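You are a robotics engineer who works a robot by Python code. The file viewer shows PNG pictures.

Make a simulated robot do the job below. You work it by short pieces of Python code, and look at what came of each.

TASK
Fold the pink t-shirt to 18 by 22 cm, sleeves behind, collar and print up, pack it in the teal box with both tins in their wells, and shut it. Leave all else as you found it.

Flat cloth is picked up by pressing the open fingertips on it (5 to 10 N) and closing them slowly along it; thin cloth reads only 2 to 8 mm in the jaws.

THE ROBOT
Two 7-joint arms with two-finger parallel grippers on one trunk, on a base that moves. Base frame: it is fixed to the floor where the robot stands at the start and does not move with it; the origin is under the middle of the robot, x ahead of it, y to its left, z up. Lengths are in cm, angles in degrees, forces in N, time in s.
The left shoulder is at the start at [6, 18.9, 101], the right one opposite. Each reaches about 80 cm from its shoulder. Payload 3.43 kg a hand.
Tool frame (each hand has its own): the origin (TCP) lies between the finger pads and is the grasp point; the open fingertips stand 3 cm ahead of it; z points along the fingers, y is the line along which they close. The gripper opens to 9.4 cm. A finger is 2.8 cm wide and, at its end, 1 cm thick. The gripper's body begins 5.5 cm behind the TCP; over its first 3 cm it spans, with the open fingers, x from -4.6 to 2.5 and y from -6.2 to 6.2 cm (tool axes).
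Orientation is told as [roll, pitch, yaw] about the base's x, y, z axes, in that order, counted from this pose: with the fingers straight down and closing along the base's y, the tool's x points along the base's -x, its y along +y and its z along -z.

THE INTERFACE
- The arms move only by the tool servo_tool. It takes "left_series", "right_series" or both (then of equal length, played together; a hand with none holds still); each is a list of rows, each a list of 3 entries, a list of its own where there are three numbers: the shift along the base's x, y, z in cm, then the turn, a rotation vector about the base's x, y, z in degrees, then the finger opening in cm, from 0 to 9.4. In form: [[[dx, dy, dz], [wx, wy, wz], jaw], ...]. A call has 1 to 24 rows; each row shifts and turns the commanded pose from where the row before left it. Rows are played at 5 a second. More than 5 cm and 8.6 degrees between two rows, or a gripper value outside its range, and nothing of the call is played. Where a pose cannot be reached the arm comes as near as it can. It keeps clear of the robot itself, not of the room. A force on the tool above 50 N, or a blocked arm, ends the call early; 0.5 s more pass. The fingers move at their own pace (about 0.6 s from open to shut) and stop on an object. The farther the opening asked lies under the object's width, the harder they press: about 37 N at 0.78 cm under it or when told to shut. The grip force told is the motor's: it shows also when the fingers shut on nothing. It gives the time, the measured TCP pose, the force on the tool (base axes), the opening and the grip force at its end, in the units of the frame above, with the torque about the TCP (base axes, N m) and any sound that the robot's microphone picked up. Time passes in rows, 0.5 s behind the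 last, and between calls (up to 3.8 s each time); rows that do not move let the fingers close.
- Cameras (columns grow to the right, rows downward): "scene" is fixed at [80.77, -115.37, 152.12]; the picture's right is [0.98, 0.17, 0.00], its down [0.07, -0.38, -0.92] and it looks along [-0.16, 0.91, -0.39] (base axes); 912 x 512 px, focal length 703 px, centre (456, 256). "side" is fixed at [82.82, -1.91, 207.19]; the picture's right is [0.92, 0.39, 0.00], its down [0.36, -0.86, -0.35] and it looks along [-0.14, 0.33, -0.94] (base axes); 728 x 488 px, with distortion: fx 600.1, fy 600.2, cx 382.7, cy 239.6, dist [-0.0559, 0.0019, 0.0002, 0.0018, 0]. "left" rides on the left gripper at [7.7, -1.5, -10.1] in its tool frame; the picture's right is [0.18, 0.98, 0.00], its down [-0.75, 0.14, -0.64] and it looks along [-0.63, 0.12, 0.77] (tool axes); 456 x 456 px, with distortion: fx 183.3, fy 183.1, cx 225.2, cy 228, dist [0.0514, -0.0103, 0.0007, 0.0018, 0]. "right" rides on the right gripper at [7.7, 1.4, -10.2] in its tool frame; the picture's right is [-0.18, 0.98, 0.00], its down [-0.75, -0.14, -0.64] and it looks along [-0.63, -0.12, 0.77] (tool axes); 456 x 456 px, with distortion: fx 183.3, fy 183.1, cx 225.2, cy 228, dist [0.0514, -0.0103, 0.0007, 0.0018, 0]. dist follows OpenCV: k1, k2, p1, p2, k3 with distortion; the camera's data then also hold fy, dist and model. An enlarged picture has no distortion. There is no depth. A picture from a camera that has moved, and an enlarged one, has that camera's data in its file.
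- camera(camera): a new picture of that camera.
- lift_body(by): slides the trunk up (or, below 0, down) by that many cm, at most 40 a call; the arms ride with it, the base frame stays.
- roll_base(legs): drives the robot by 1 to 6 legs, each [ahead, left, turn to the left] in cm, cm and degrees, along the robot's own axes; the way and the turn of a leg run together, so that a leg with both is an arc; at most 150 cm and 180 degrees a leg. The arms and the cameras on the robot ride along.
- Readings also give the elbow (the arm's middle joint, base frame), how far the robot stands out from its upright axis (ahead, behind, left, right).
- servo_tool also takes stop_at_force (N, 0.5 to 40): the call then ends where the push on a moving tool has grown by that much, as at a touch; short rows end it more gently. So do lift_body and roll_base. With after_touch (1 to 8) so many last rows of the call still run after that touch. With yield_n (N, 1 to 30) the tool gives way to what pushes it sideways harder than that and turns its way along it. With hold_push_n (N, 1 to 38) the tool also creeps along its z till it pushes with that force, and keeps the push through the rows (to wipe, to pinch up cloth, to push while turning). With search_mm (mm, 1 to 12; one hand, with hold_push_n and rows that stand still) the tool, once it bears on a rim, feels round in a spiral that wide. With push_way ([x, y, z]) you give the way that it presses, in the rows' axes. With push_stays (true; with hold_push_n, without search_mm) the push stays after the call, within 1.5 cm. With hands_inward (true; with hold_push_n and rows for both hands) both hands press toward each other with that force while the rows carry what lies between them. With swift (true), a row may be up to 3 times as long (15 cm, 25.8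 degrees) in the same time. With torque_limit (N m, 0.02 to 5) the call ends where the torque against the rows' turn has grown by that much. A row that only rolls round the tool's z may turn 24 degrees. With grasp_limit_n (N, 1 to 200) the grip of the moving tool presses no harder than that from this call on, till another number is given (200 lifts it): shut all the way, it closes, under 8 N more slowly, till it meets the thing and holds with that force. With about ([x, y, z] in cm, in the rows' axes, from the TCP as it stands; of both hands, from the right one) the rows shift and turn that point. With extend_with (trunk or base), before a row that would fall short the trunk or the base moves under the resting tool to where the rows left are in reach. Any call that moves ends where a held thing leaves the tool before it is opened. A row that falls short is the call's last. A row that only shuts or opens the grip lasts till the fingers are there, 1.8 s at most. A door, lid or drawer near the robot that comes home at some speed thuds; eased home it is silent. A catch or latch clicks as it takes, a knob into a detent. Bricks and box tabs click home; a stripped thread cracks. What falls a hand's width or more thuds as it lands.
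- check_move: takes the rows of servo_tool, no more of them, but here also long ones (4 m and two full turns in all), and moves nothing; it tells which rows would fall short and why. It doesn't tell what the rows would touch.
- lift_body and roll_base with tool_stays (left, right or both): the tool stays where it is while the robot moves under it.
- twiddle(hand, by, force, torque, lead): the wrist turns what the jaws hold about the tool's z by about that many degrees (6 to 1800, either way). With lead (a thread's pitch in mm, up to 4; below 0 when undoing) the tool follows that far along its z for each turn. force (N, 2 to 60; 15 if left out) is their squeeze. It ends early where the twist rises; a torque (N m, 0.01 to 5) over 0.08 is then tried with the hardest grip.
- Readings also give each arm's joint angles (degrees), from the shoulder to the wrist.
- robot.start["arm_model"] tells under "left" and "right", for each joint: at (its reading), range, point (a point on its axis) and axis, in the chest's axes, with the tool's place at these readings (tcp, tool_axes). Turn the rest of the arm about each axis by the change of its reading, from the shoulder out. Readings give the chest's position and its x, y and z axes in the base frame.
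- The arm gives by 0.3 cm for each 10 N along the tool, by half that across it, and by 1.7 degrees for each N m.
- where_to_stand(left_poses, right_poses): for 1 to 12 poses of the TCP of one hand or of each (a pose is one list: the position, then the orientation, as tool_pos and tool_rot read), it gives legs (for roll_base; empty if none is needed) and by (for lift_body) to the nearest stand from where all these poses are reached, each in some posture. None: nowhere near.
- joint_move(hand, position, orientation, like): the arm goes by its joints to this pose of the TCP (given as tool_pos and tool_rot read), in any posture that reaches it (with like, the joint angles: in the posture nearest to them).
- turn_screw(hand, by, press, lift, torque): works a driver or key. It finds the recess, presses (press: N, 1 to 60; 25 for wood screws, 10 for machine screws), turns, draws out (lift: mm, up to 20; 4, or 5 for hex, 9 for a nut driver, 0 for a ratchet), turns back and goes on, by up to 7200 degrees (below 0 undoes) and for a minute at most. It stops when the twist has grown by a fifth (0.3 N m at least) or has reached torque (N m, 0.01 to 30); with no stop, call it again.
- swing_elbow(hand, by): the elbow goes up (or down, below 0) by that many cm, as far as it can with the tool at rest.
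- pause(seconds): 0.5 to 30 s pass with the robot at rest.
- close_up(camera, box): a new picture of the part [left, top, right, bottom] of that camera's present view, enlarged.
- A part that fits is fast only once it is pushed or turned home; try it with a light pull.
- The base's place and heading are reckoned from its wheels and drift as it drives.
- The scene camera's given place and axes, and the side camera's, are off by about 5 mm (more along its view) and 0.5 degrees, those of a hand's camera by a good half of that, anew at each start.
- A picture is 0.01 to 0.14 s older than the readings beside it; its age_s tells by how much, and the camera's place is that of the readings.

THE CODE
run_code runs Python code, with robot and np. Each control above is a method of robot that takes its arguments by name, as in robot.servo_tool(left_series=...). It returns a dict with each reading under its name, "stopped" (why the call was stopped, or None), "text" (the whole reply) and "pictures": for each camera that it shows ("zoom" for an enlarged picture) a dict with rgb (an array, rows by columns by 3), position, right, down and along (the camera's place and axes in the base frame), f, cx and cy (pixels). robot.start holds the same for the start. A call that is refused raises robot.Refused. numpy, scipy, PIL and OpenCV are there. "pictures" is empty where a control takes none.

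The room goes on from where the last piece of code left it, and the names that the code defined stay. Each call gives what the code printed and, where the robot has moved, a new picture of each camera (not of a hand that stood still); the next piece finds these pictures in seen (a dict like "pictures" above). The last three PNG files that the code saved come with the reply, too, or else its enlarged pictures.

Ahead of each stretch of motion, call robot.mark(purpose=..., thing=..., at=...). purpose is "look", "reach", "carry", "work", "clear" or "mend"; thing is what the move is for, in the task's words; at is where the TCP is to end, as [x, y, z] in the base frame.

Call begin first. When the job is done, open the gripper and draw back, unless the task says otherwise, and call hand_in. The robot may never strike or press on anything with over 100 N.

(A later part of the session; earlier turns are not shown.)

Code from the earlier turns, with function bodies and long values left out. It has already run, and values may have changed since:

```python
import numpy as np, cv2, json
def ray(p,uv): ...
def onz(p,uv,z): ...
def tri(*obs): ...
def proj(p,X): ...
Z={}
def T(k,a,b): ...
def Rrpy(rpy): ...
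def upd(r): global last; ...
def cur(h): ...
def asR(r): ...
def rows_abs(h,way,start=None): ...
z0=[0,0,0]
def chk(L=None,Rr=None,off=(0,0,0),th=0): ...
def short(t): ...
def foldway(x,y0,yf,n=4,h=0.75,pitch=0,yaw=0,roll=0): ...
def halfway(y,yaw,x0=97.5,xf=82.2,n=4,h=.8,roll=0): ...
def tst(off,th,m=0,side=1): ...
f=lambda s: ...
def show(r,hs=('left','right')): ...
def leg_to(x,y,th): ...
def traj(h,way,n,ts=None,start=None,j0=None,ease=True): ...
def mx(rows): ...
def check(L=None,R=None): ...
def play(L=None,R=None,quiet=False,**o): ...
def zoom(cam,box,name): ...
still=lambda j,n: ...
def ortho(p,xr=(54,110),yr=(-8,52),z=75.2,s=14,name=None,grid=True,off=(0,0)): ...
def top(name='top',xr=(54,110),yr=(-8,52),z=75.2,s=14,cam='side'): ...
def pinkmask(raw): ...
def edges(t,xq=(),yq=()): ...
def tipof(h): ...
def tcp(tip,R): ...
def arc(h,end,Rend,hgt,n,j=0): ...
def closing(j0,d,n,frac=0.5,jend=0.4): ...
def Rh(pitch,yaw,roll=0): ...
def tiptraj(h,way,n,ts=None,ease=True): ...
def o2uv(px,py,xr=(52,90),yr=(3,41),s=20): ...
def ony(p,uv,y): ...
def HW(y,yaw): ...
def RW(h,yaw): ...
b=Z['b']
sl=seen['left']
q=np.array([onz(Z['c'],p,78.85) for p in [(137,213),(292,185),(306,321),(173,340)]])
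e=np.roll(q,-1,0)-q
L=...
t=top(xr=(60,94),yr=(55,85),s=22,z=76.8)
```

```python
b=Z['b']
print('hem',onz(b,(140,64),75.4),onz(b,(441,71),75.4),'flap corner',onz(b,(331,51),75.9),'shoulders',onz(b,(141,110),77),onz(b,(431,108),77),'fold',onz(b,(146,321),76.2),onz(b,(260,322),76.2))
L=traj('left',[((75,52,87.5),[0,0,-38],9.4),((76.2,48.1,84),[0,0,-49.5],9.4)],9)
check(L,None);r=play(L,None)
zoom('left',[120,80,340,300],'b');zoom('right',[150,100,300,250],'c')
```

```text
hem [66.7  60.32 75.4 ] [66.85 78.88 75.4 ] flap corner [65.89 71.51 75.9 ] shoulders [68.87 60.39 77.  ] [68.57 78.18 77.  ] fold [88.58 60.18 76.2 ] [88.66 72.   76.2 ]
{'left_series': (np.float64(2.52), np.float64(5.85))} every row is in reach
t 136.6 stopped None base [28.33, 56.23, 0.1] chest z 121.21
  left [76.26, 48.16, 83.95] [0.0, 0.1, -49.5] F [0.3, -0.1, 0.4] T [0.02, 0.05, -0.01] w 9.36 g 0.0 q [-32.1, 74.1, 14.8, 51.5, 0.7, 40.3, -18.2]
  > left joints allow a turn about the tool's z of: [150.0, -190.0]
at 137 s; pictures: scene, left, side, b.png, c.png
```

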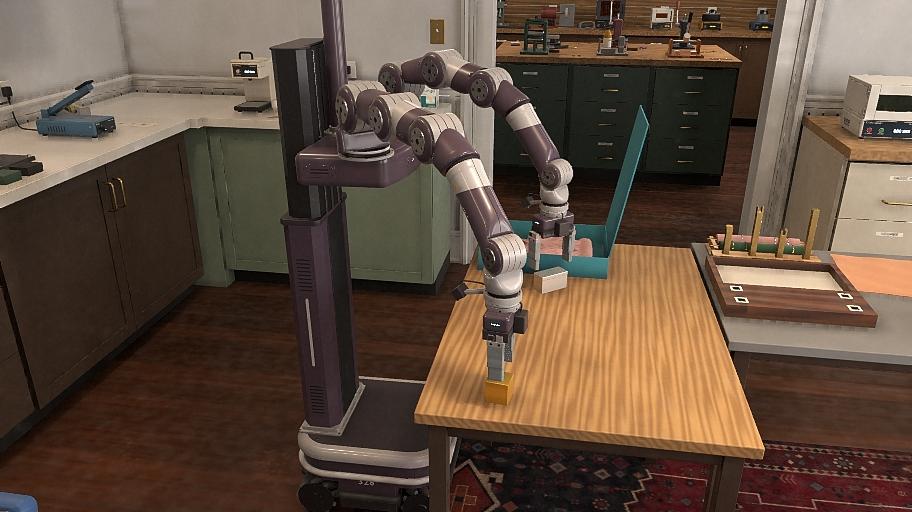

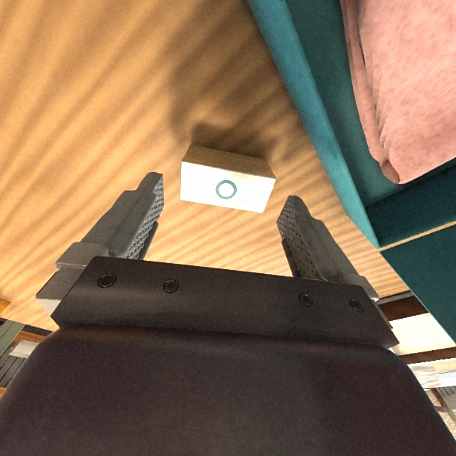

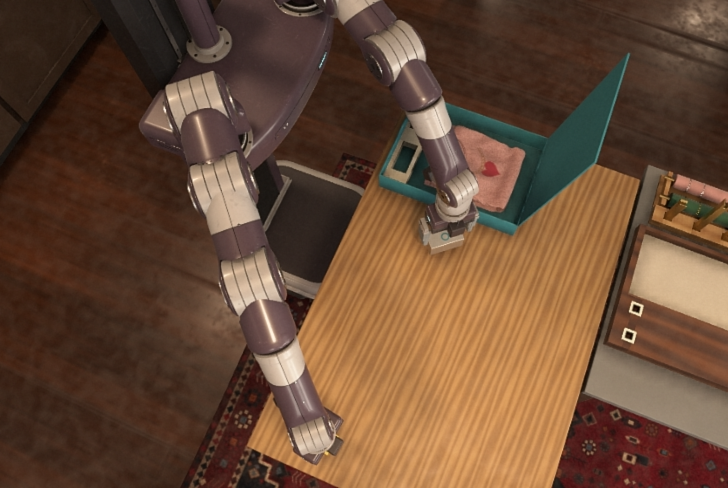

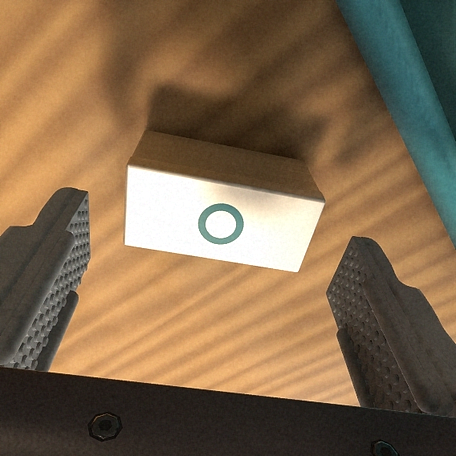

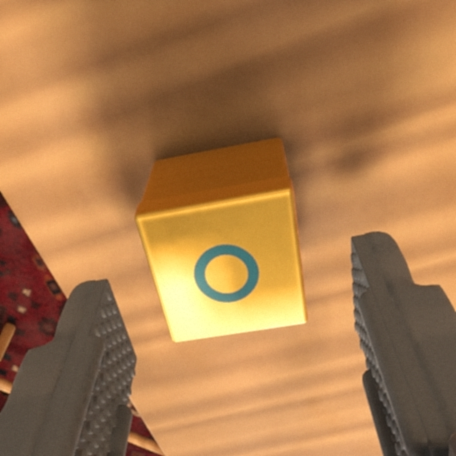

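```python
for z in (78.6,78.8,79.0):
    q=np.array([onz(Z['b'],p,z) for p in [(127,165),(326,201),(298,272),(125,244)]]);e=np.roll(q,-1,0)-q
    print('white',q.mean(0),np.linalg.norm(e,axis=1),np.degrees(np.arctan2(e[:,1],e[:,0])))
print('bottom',onz(Z['b'],(145,130),74.45),onz(Z['b'],(304,161),74.45),q[:2])
print('mid of pads',proj(Z['b'],[tipof('left')+cur('left')[1].apply([-1.4,s*9.36/2,0]) for s in (-1,1)]))
```

```text
white [76.7  47.94 78.6 ] [8.42 3.77 8.37 3.72] [  40.54  -49.79 -139.81  131.07]
white [76.62 48.   78.8 ] [8.32 3.72 8.26 3.67] [  40.54  -49.79 -139.81  131.07]
white [76.53 48.07 79.  ] [8.21 3.67 8.15 3.62] [  40.54  -49.79 -139.81  131.07]
bottom [72.24 46.84 74.45] [78.33 52.04 74.45] [[72.23 46.79 79.  ]
 [78.46 52.12 79.  ]]
mid of pads [[ 96.24 186.08]
 [345.99 229.41]]
at 137 s; pictures: none, as the robot has not moved
```

```python
L=traj('left',[((76.45,48.12,80.15),[0,0,-49.5],9.4)],5);R=traj('right',[((68.87,-2.85,80.15),[0,0,-9.3],6.5)],5)
robot.mark(purpose='reach',thing='both tins',at=[76.45,48.12,80.15])
r=play(L,R,stop_at_force=6)
if not r['stopped']:
    r=upd(robot.servo_tool(left_series=still(0,3),right_series=still(0,3),grasp_limit_n=20));show(r);jaw={'left':0,'right':0}
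zoom('left',[140,110,320,290],'b');zoom('right',[150,120,300,270],'c')
```

```text
t 138.6 stopped None base [28.33, 56.23, 0.1] chest z 121.21
  left [76.51, 48.2, 80.13] [0.0, 0.1, -49.5] F [0.5, 0.2, 0.4] T [-0.02, 0.08, -0.01] w 9.36 g 0.2 q [-31.9, 82.4, 12.6, 45.1, 0.7, 40.6, -18.3]
  right [68.97, -2.9, 80.11] [-0.3, -0.1, -9.5] F [-0.1, 0.1, -0.1] T [-0.02, -0.03, 0.0] w 6.3 g 0.0 q [48.3, 96.7, -7.1, 43.2, -1.1, 47.3, -37.9]
  > left joints allow a turn about the tool's z of: [150.0, -190.0]
  > right joints allow a turn about the tool's z of: [210.0, -130.0]
t 140.4 stopped None base [28.33, 56.23, 0.1] chest z 121.21
  left [76.49, 48.11, 80.17] [0.2, 0.1, -49.6] F [0.0, 0.1, 1.0] T [0.03, -0.04, -0.01] w 7.91 g 18.2 q [-32.0, 82.4, 12.6, 45.0, 0.6, 40.6, -18.1]
  right [68.93, -2.9, 80.15] [0.2, -0.4, -9.6] F [0.0, 0.2, 0.1] T [-0.02, 0.0, 0.0] w 4.3 g 17.6 q [48.5, 96.8, -7.2, 43.0, -0.4, 47.6, -38.5]
  > left joints allow a turn about the tool's z of: [150.0, -190.0]
  > right joints allow a turn about the tool's z of: [210.0, -130.0]
at 140 s; pictures: scene, right, left, side, b.png, c.png
```

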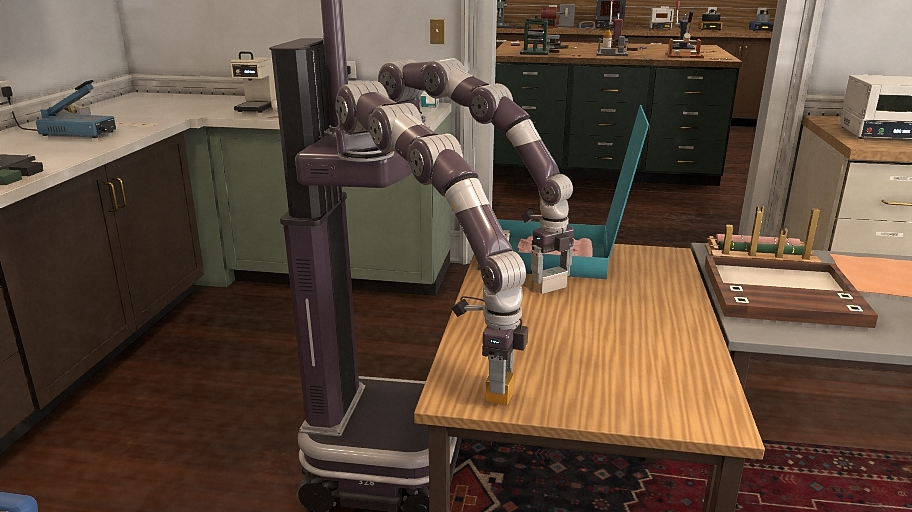

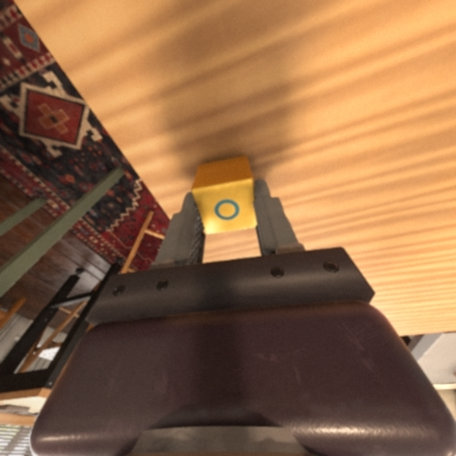

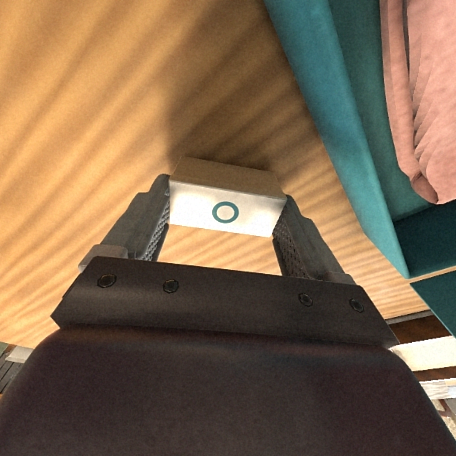

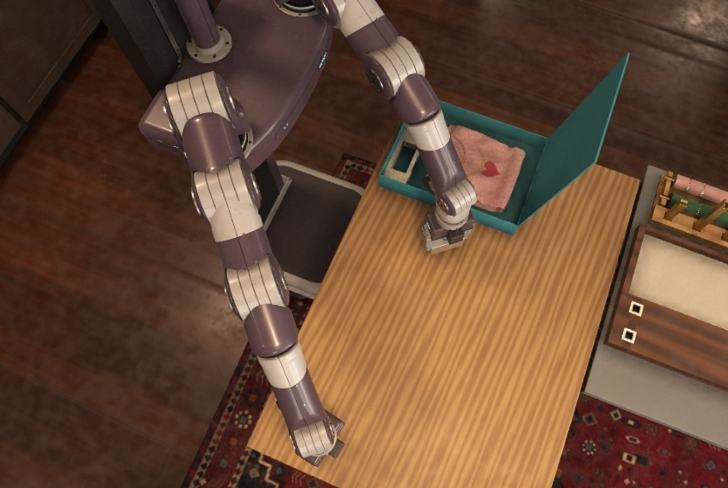

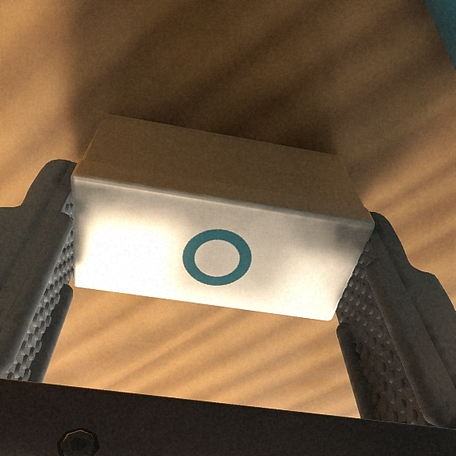

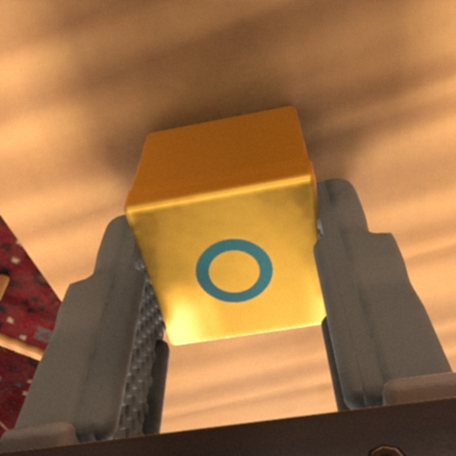

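```python
Gb,Gc=Z['b'],Z['c'];Gl,Gr=cur('left'),cur('right')
L=traj('left',[((76.0,48.3,85),[0,0,-47],0),((71,52,88),[0,0,-30],0),((61.5,62.5,88),[0,0,-3],0),((59.8,64.6,86.8),[0,0,0.5],0)],18,ts=[.22,.45,.82,1])
R=traj('right',[((68.5,-2,85),[0,0,-9],0),((65,14,88),[0,0,-4],0),((61,33,88),[0,0,0],0)],18,ts=[.22,.6,1])
check(L,R)
robot.mark(purpose='carry',thing='white tin into the long well',at=[59.8,64.6,80.5])
r=play(L,R)
zoom('left',[130,80,330,280],'b');zoom('side',[365,85,485,205],'d');zoom('scene',[440,185,592,285],'a')
```

```text
{'left_series': (np.float64(2.88), np.float64(4.77)), 'right_series': (np.float64(3.55), np.float64(0.85))} every row is in reach
t 144.5 stopped None base [28.33, 56.23, 0.1] chest z 121.19
  left [59.79, 64.68, 86.72] [-0.3, -0.3, 0.6] F [0.3, -0.2, -0.1] T [0.03, 0.06, 0.0] w 7.91 g 18.3 q [-21.5, 30.5, 51.8, 95.3, 10.0, 2.9, 11.9]
  right [60.9, 33.04, 87.97] [-0.3, 0.3, 0.2] F [0.1, 0.3, 0.0] T [-0.03, 0.01, 0.0] w 4.3 g 17.8 q [9.0, 30.5, 46.9, 101.0, -10.2, 2.7, 1.2]
  > left joints allow a turn about the tool's z of: [190.0, -310.0]
  > right joints allow a turn about the tool's z of: [340.0, -320.0]
at 144 s; pictures: scene, right, left, side, b.png, d.png, a.png
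```

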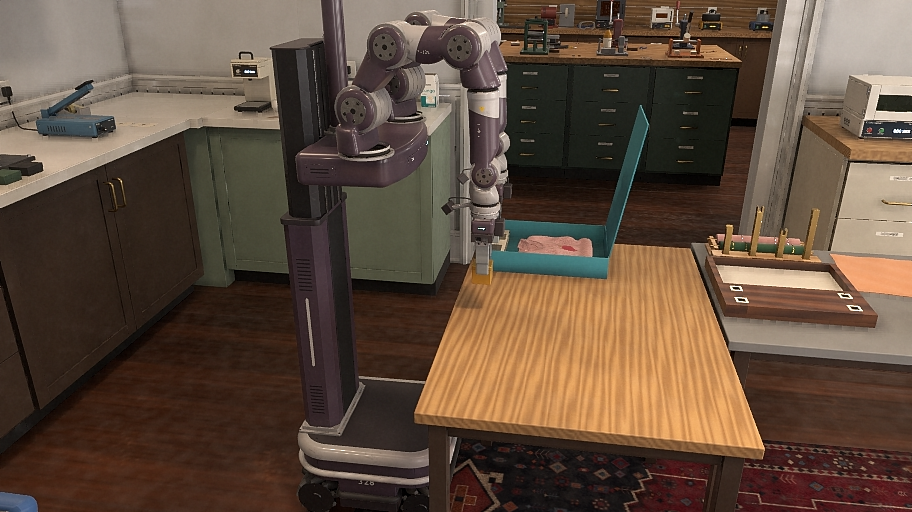

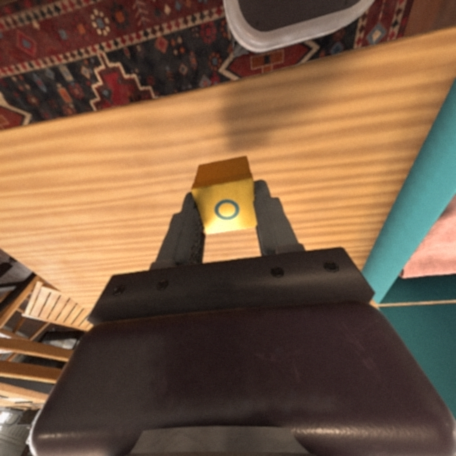

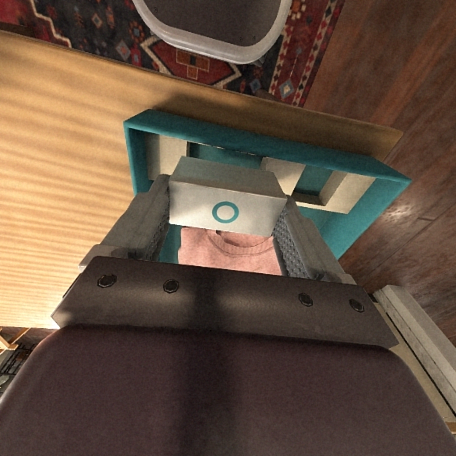

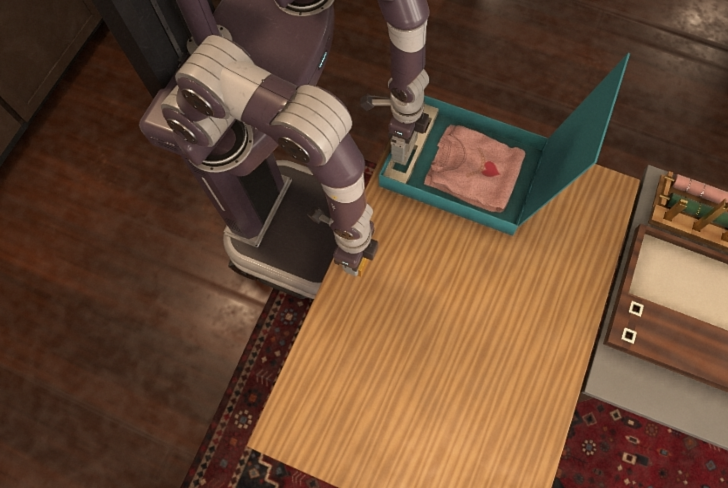

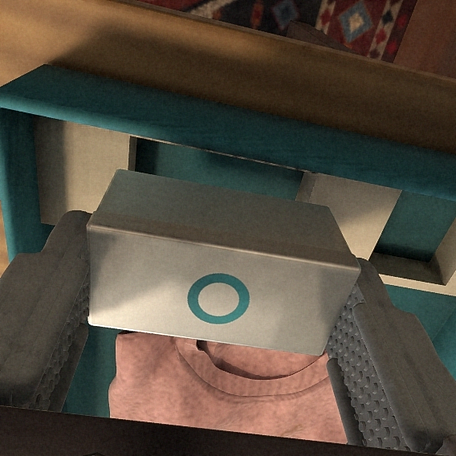

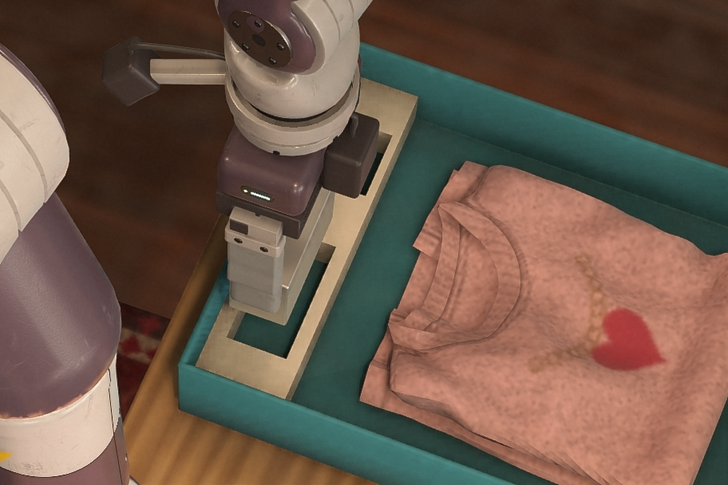

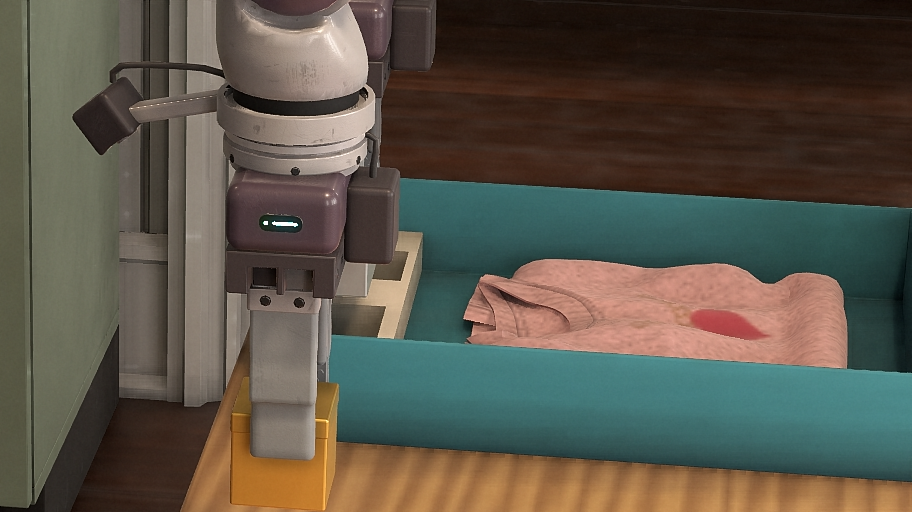

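```python
b,d,a=Z['b'],Z['d'],Z['a']
zb=cur('left')[0][2]-5.7
for dz in (0,0.3):
    tb=np.array([onz(b,(118,169),zb+dz),onz(b,(332,207),zb+dz)]);w=np.array([onz(b,(130,135),77.1+dz),onz(b,(317,173),77.1+dz)])
    print('tin near bottom',tb,tb.mean(0),np.degrees(np.arctan2(*(tb[1]-tb[0])[1::-1])));print('well near rim',w,w.mean(0),np.degrees(np.arctan2(*(w[1]-w[0])[1::-1])))
print('fixed: tin corner',tri((d,(285,325)),(a,(366,296))),'well far corner',tri((d,(336,247)),(a,(385,306))))
print('side: tin',onz(d,(285,325),81.45),onz(d,(326,232),81.45),'well',onz(d,(286,358),77.5),onz(d,(336,247),77.5),onz(d,(228,336),77.5))
```

```text
tin near bottom [[58.13 60.54 81.02]
 [57.97 68.76 81.02]] [58.05 64.65 81.02] 91.14615633033584
well near rim [[58.05 60.33 77.1 ]
 [58.02 68.88 77.1 ]] [58.03 64.61 77.1 ] 90.24898562685291
tin near bottom [[58.02 60.59 81.32]
 [57.86 68.66 81.32]] [57.94 64.62 81.32] 91.1461563303358
well near rim [[57.96 60.38 77.4 ]
 [57.93 68.79 77.4 ]] [57.94 64.58 77.4 ] 90.24898562685289
fixed: tin corner (array([61.63, 61.3 , 81.28]), [0.29176921914358944, 0.2917692191435959]) well far corner (array([61.84, 69.35, 77.53]), [0.3149828310697242, 0.3149828310697344])
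side: tin [61.95 61.21 81.45] [61.86 67.9  81.45] well [62.19 61.16 77.5 ] [62.15 69.36 77.5 ] [58.42 61.17 77.5 ]
at 144 s; pictures: none, as the robot has not moved
```

```python
p,_=cur('left')
L=traj('left',[((p[0]+0.12,p[1]-0.04,84),[0,0,0.0],0),((p[0]+0.12,p[1]-0.04,80.2),[0,0,0.0],0)],12,ts=[.3,1],ease=False)
r=play(L,None,stop_at_force=4)
zoom('left',[130,100,330,300],'b');zoom('side',[365,100,465,200],'d')
```

```text
t 147.8 stopped stopped in row 12 (left hand): the force on the tool changed by as much as was asked; the commanded pose now lies on the row's line, as far along as the tool got base [28.33, 56.24, 0.1] chest z 121.19
  left [59.85, 64.71, 80.77] [-0.4, 0.1, 0.0] F [0.2, 0.1, -0.7] T [0.03, -0.04, -0.03] w 7.91 g 17.3 q [-21.3, 36.5, 64.1, 77.1, 13.8, 3.2, 7.4]
  > left joints allow a turn about the tool's z of: [350.0, -310.0]
  > stopped in row 12 (left hand): the force on the tool changed by as much as was asked; the commanded pose now lies on the row's line, as far along as the tool got
at 148 s; pictures: scene, left, side, b.png, d.png
```

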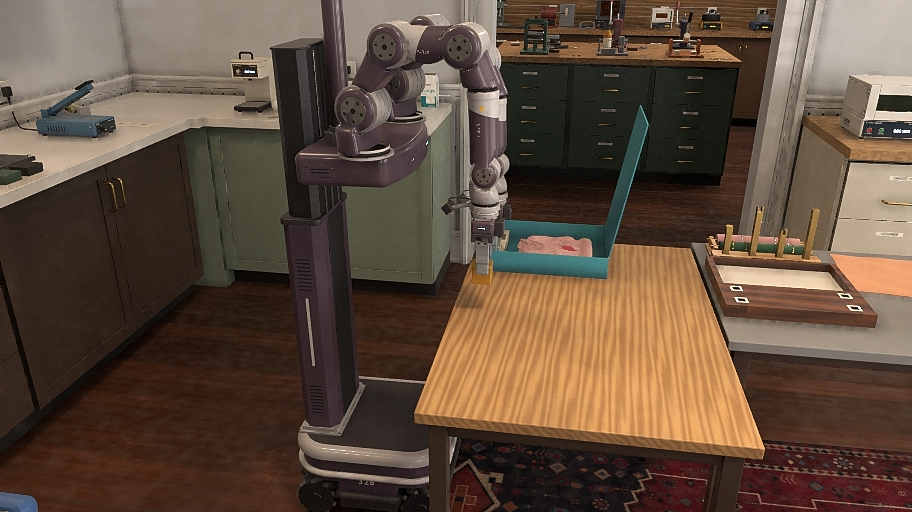

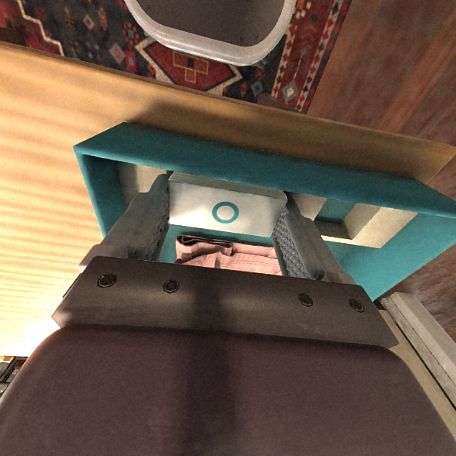

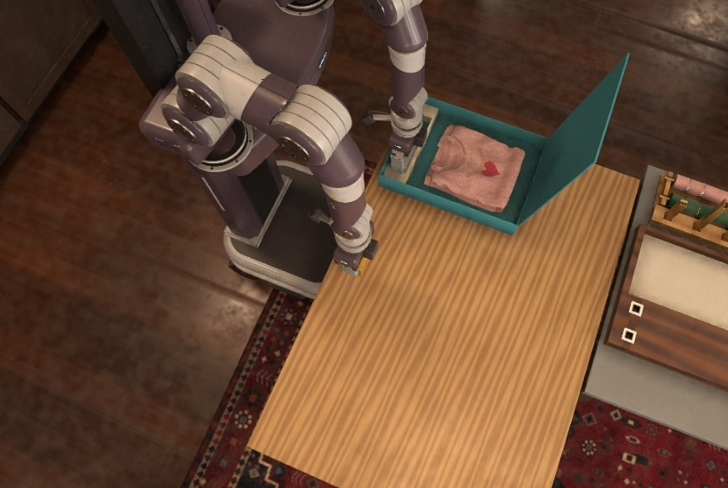

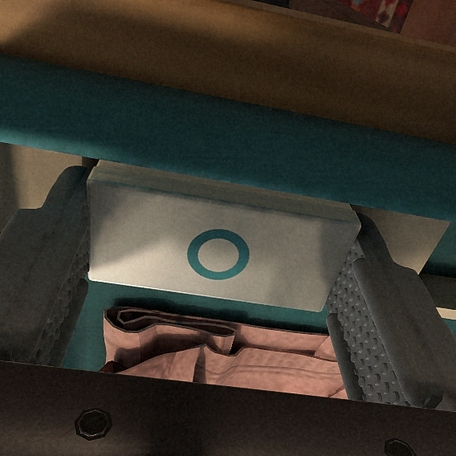

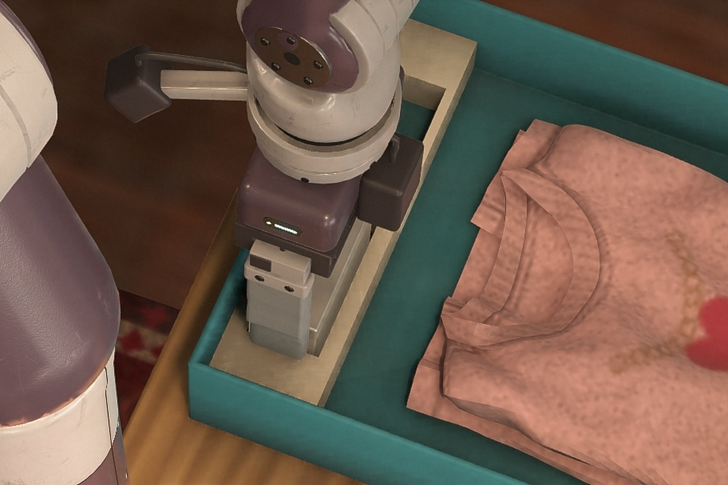

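```python
p,Rl=cur('left')
robot.mark(purpose='clear',thing='white tin',at=[float(p[0]),float(p[1]),87])
L=traj('left',[(p,Rl,9.2),(p+[0,0,6.5],Rl,9.2)],7,ts=[3/7,1],ease=False,j0=7.9)
r=play(L,None,grasp_limit_n=20)
Rw=Rh(-33,-90)
L=traj('left',[((64,74,98),Rh(-5,-25),7),((76,77,114),Rh(-20,-65),4.5),(tcp((90,74,121.5),Rw),Rw,3.6)],22,ts=[.3,.65,1])
R=traj('right',[((60.5,42,88),z0,0),((60,62,88),z0,0),((59.9,74.8,86.8),z0,0)],22,ts=[.35,.72,1])
check(L,R)
zoom('side',[365,100,465,200],'d')
```

```text
t 151.1 stopped None base [28.33, 56.23, 0.1] chest z 121.2
  left [59.84, 64.55, 87.23] [0.0, 0.0, 0.0] F [-0.2, 0.1, 0.0] T [0.0, -0.02, -0.01] w 9.22 g 0.0 q [-21.8, 34.0, 44.3, 100.6, 11.4, 1.9, 10.2]
  > left joints allow a turn about the tool's z of: [350.0, -310.0]
{'left_series': (np.float64(3.24), np.float64(6.24)), 'right_series': (np.float64(3.11), np.float64(0.06))} left hand would fall short: row 7, 9, 10, 11, 12, 13, 14, 15, 16, 17, 18, 19, 20 (row 7: the arm can't take that pose from this posture; short by 1.2 cm and 2.0 degrees; another posture of the arm reaches the last pose; with extend_with the robot looks for a place from which the rows are in reach)
right hand would fall short: row 17, 18, 19 (row 17: the arm would meet the other arm; short by 0.6 cm and 0.0 degrees; no clear posture reaches the last pose from here; it does with the base 10.0 cm ahead and 0.0 to the left and the trunk moved by 15.0; it does with the tool turned by [-15.0, 0.0, 0.0] degrees about the base axes; with extend_with the robot looks for a place from which the rows are in reach)
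at 151 s; pictures: scene, left, side, d.png
```

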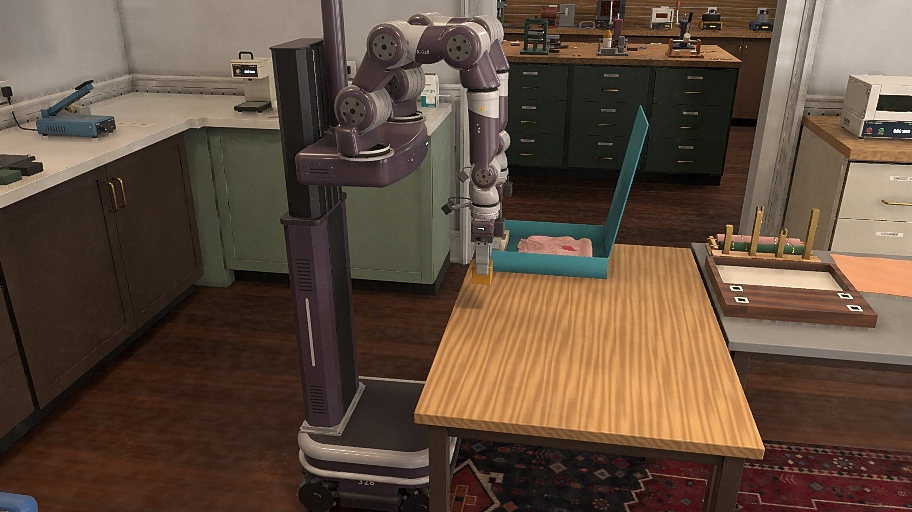

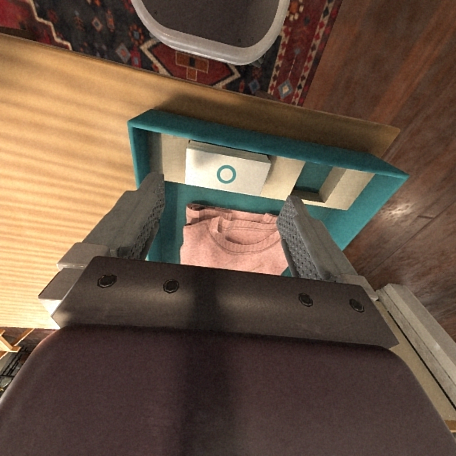

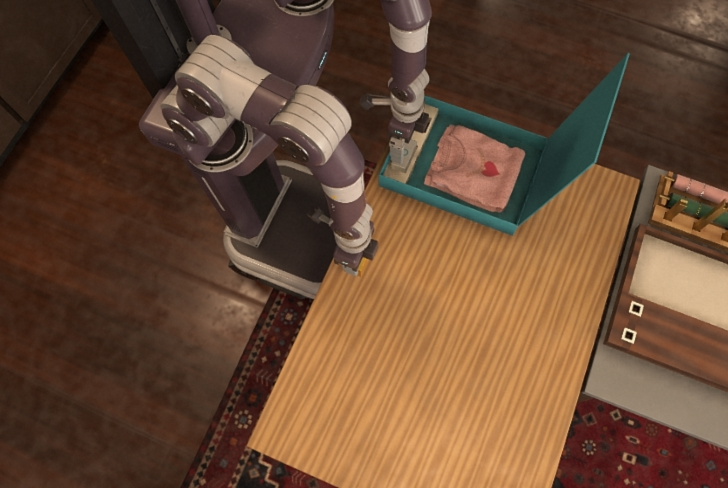

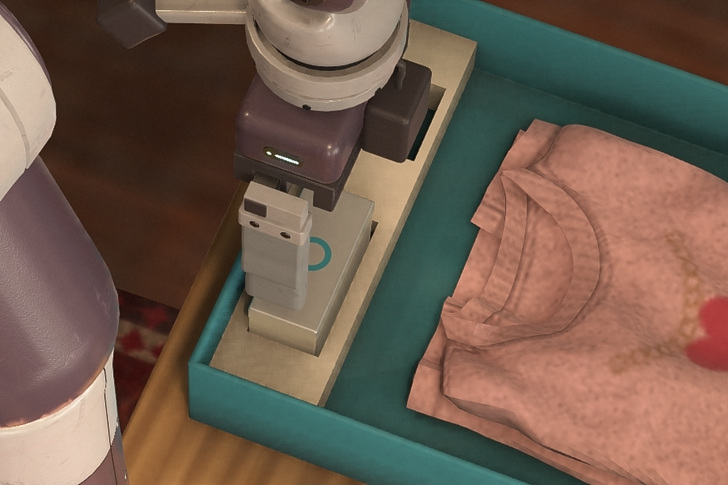

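```python
for park,rp in [((72,97,102),Rh(0,-60)),((70,100,106),Rh(0,-70)),((76,95,108),Rh(0,-70)),((66,102,100),Rh(0,-50))]:
    L=traj('left',[((63,80,92),Rh(0,-20),7),(park,rp,4)],18,ts=[.4,1])
    R=traj('right',[((60.5,42,88),z0,0),((60,62,88),z0,0),((59.9,74.8,86.8),z0,0)],18,ts=[.3,.7,1])
    print(park);check(L+[L[-1]],R+[((59.9,74.8,80.4),z0,0)])
```

```text
(72, 97, 102)
{'left_series': (np.float64(2.74), np.float64(4.3)), 'right_series': (np.float64(6.4), np.float64(0.09))} every row is in reach
(70, 100, 106)
{'left_series': (np.float64(2.83), np.float64(5.38)), 'right_series': (np.float64(6.4), np.float64(0.09))} every row is in reach
(76, 95, 108)
{'left_series': (np.float64(3.01), np.float64(5.38)), 'right_series': (np.float64(6.4), np.float64(0.09))} every row is in reach
(66, 102, 100)
{'left_series': (np.float64(2.68), np.float64(3.23)), 'right_series': (np.float64(6.4), np.float64(0.09))} every row is in reach
at 151 s; pictures: scene, side
```

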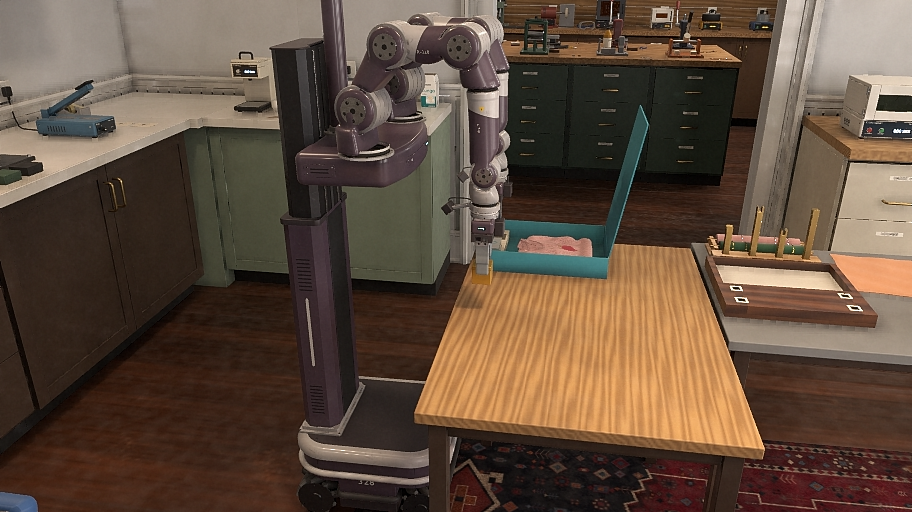

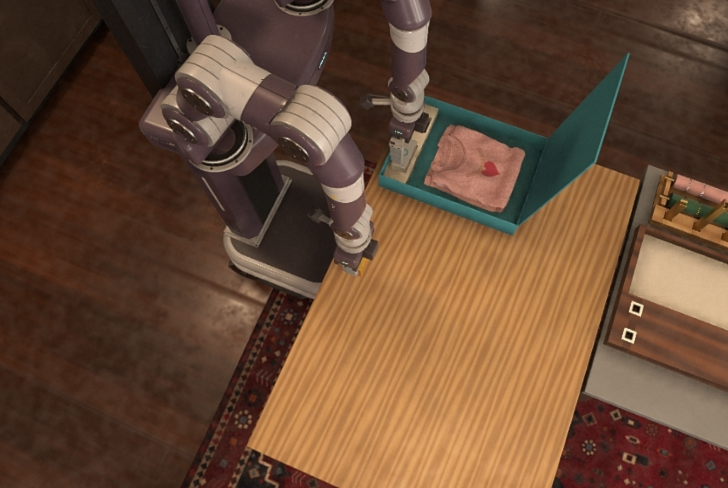

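```python
L=traj('left',[((63,80,92),Rh(0,-20),7),((76,95,108),Rh(0,-70),4)],18,ts=[.4,1])
R=traj('right',[((60.5,42,88),z0,0),((60,62,88),z0,0),((59.9,74.8,86.8),z0,0)],18,ts=[.3,.7,1])
robot.mark(purpose='carry',thing='yellow tin into the square well',at=[59.9,74.8,80.6])
r=play(L,R)
zoom('right',[130,80,330,280],'b');zoom('side',[375,70,475,170],'d');zoom('scene',[440,185,592,285],'a')
```

```text
t 155.4 stopped None base [28.33, 56.23, 0.1] chest z 121.57
  left [76.0, 95.02, 107.99] [0.0, 0.1, -70.1] F [-0.2, -0.3, -0.3] T [0.05, -0.02, 0.0] w 3.93 g 0.0 q [23.9, 32.2, 24.8, 68.6, -0.7, 55.1, -93.8]
  right [59.96, 74.81, 86.89] [0.4, 0.0, -0.1] F [-0.2, -0.1, -0.3] T [0.03, -0.03, 0.0] w 4.3 g 17.0 q [-53.5, 58.4, 22.5, 70.6, 2.2, 28.7, 51.9]
  > left joints allow a turn about the tool's z of: [70.0, -260.0]
  > right joints allow a turn about the tool's z of: [110.0, -220.0]
at 155 s; pictures: scene, right, left, side, b.png, d.png, a.png
```

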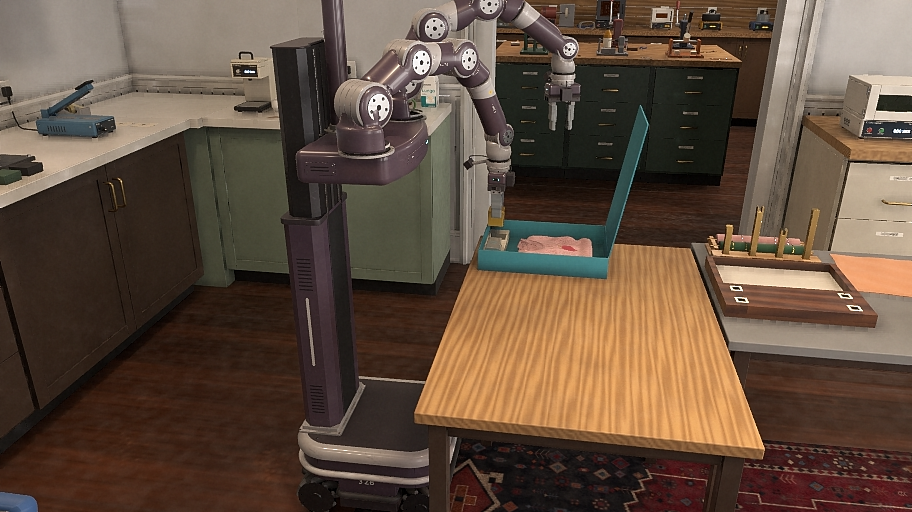

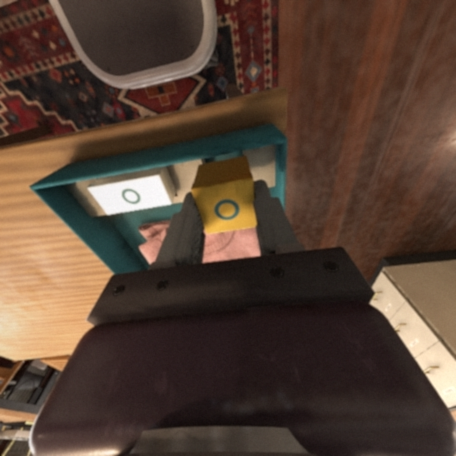

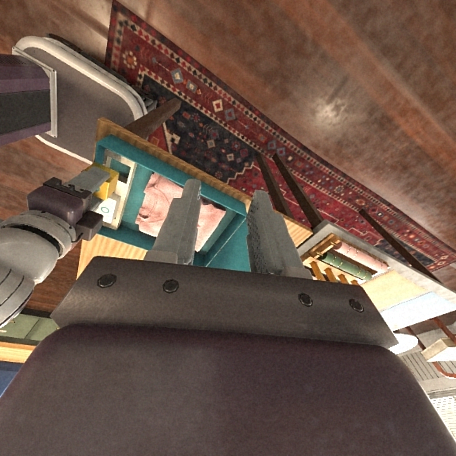

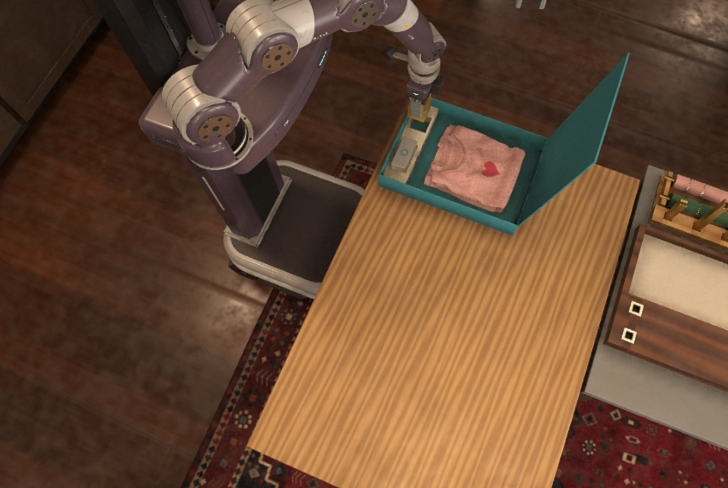

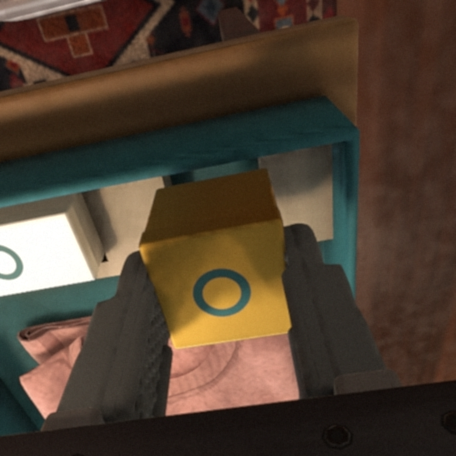

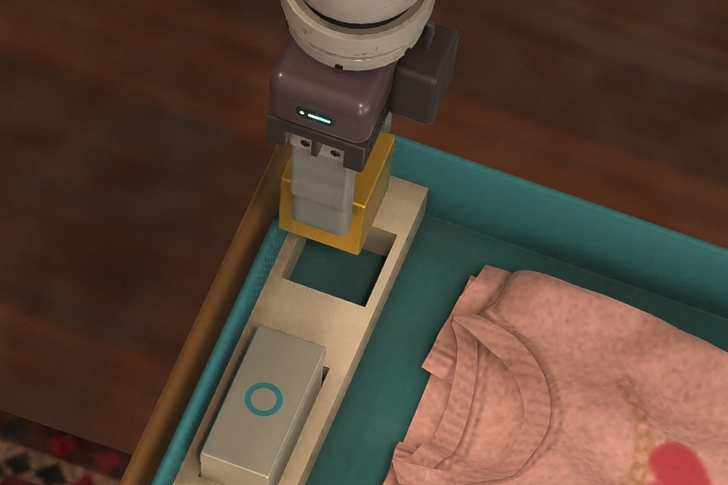

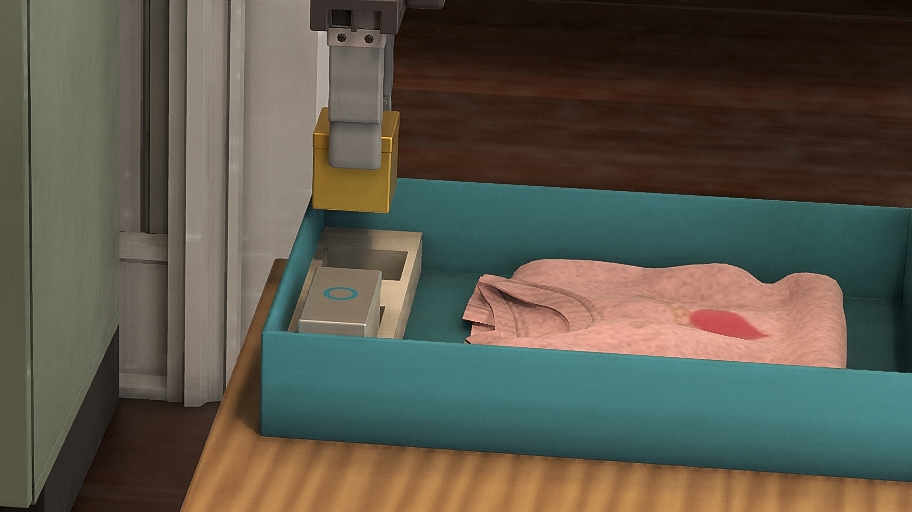

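```python
b,d,a=Z['b'],Z['d'],Z['a']
t1=tri((d,(279,226)),(a,(313,208)))[0];t2=tri((d,(358,254)),(a,(388,213)))[0]
w2=tri((d,(365,306)),(a,(400,280)))[0];w3=tri((d,(397,235)),(a,(407,251)))[0]
print('tin',t1,t2,np.degrees(np.arctan2(*(t2-t1)[1::-1])),'well',w2,w3,onz(d,(282,278),w2[2]),onz(d,(365,306),w2[2]),onz(d,(397,235),w2[2]))
print('side-only tin',onz(d,(279,226),t2[2]),onz(d,(358,254),t2[2]))
zb=cur('right')[0][2]-5.7
tb=np.array([onz(b,(157,188),zb),onz(b,(267,169),zb)]);w=np.array([onz(b,(163,177),77.1),onz(b,(259,158),77.1)])
print('tin',tb,tb.mean(0),np.degrees(np.arctan2(*(tb[1]-tb[0])[1::-1])));print('well',w,w.mean(0),np.degrees(np.arctan2(*(w[1]-w[0])[1::-1])))
```

```text
tin [57.09 73.84 81.38] [61.35 73.9  81.33] 0.7972768305012446 well [62.17 73.46 77.51] [62.12 78.04 77.52] [57.89 73.33 77.51] [62.45 73.45 77.51] [62.43 78.04 77.51]
side-only tin [57.35 73.86 81.33] [61.63 73.89 81.33]
tin [[57.73 72.89 81.19]
 [57.81 77.06 81.19]] [57.77 74.97 81.19] 88.91305256964999
well [[58.7  72.47 77.1 ]
 [58.69 76.99 77.1 ]] [58.7  74.73 77.1 ] 90.13257088377165
at 155 s; pictures: none, as the robot has not moved
```

```python
p,_=cur('right');q=p+[0.7,-0.3,0]
R=traj('right',[((q[0],q[1],84.6),[0,0,0.4],0),((q[0],q[1],80.3),[0,0,0.4],0)],13,ts=[.27,1],ease=False)
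r=play(None,R,stop_at_force=4)
zoom('side',[375,70,475,170],'d');zoom('scene',[440,185,592,285],'a')
```

```text
t 159.1 stopped stopped in row 13 (right hand): the force on the tool changed by as much as was asked; the commanded pose now lies on the row's line, as far along as the tool got base [28.33, 56.23, 0.1] chest z 121.56
  right [60.56, 74.55, 80.62] [-0.2, 0.0, 0.4] F [0.1, -0.1, 0.5] T [-0.03, -0.04, 0.0] w 4.3 g 17.1 q [-53.0, 70.0, 21.3, 61.9, 1.3, 27.5, 51.6]
  > right joints allow a turn about the tool's z of: [110.0, -220.0]
  > stopped in row 13 (right hand): the force on the tool changed by as much as was asked; the commanded pose now lies on the row's line, as far along as the tool got
at 159 s; pictures: scene, right, side, d.png, a.png
```

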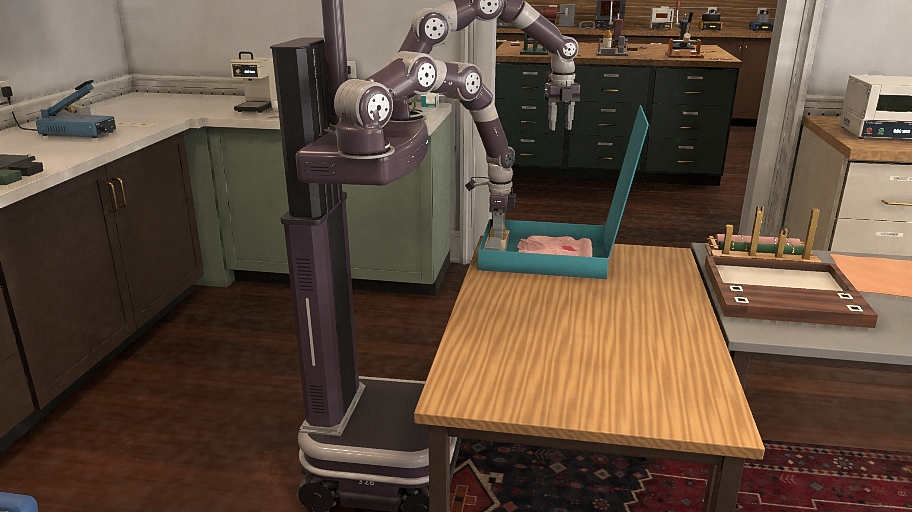

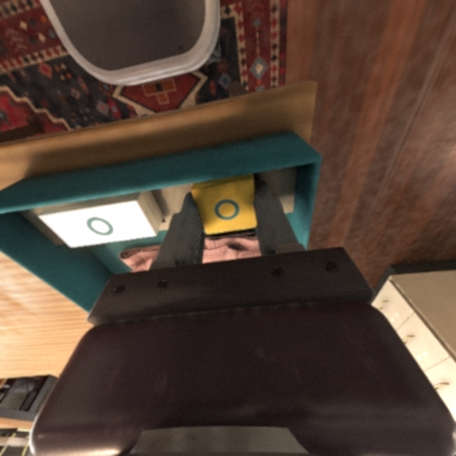

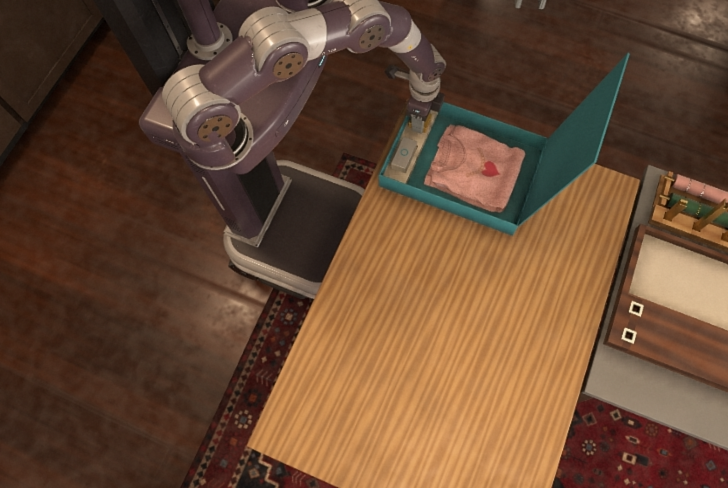

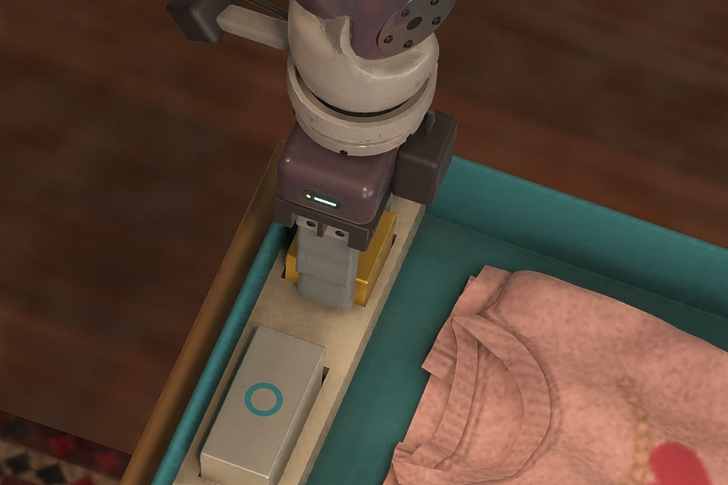

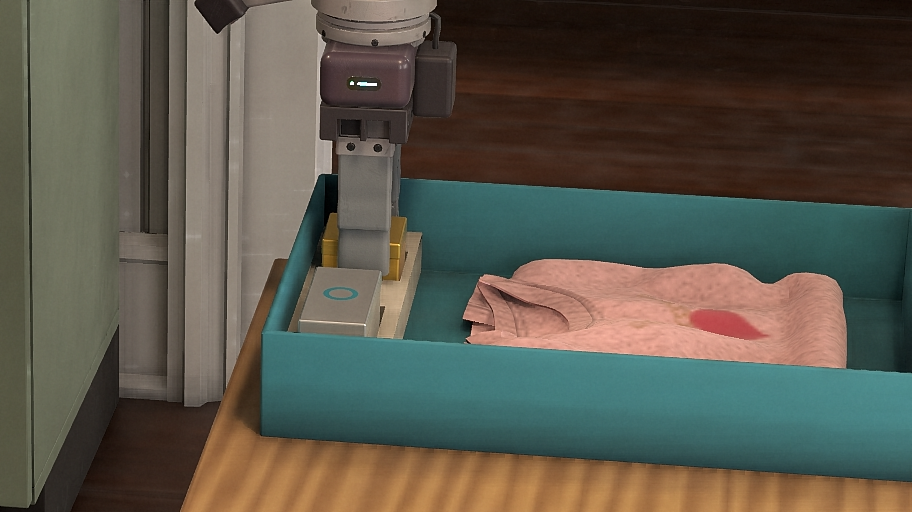

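```python
p,Rr_=cur('right')
R=traj('right',[(p,Rr_,5.6),(p+[0,0,6.5],Rr_,5.6),((60,58,91),z0,6),((60,32,93),z0,7)],22,ts=[3/22,7/22,13/22,1],ease=False,j0=4.3)
check(None,R)
robot.mark(purpose='clear',thing='yellow tin',at=[60,32,93])
r=play(None,R)
zoom('side',[375,90,535,230],'d');zoom('scene',[470,195,630,295],'a');t=top(xr=(54,94),yr=(53,87),s=20,z=76.5)
```

```text
{'right_series': (np.float64(3.65), np.float64(0.07))} every row is in reach
t 164.9 stopped None base [28.33, 56.23, 0.1] chest z 121.3
  right [60.09, 31.94, 92.97] [0.0, 0.0, 0.1] F [0.0, 0.4, 0.0] T [-0.05, -0.01, 0.0] w 6.85 g 0.0 q [12.0, 19.4, 47.2, 106.5, -0.8, 7.8, -11.2]
  > right joints allow a turn about the tool's z of: [340.0, -320.0]
at 165 s; pictures: scene, right, side, d.png, a.png, top.png
```

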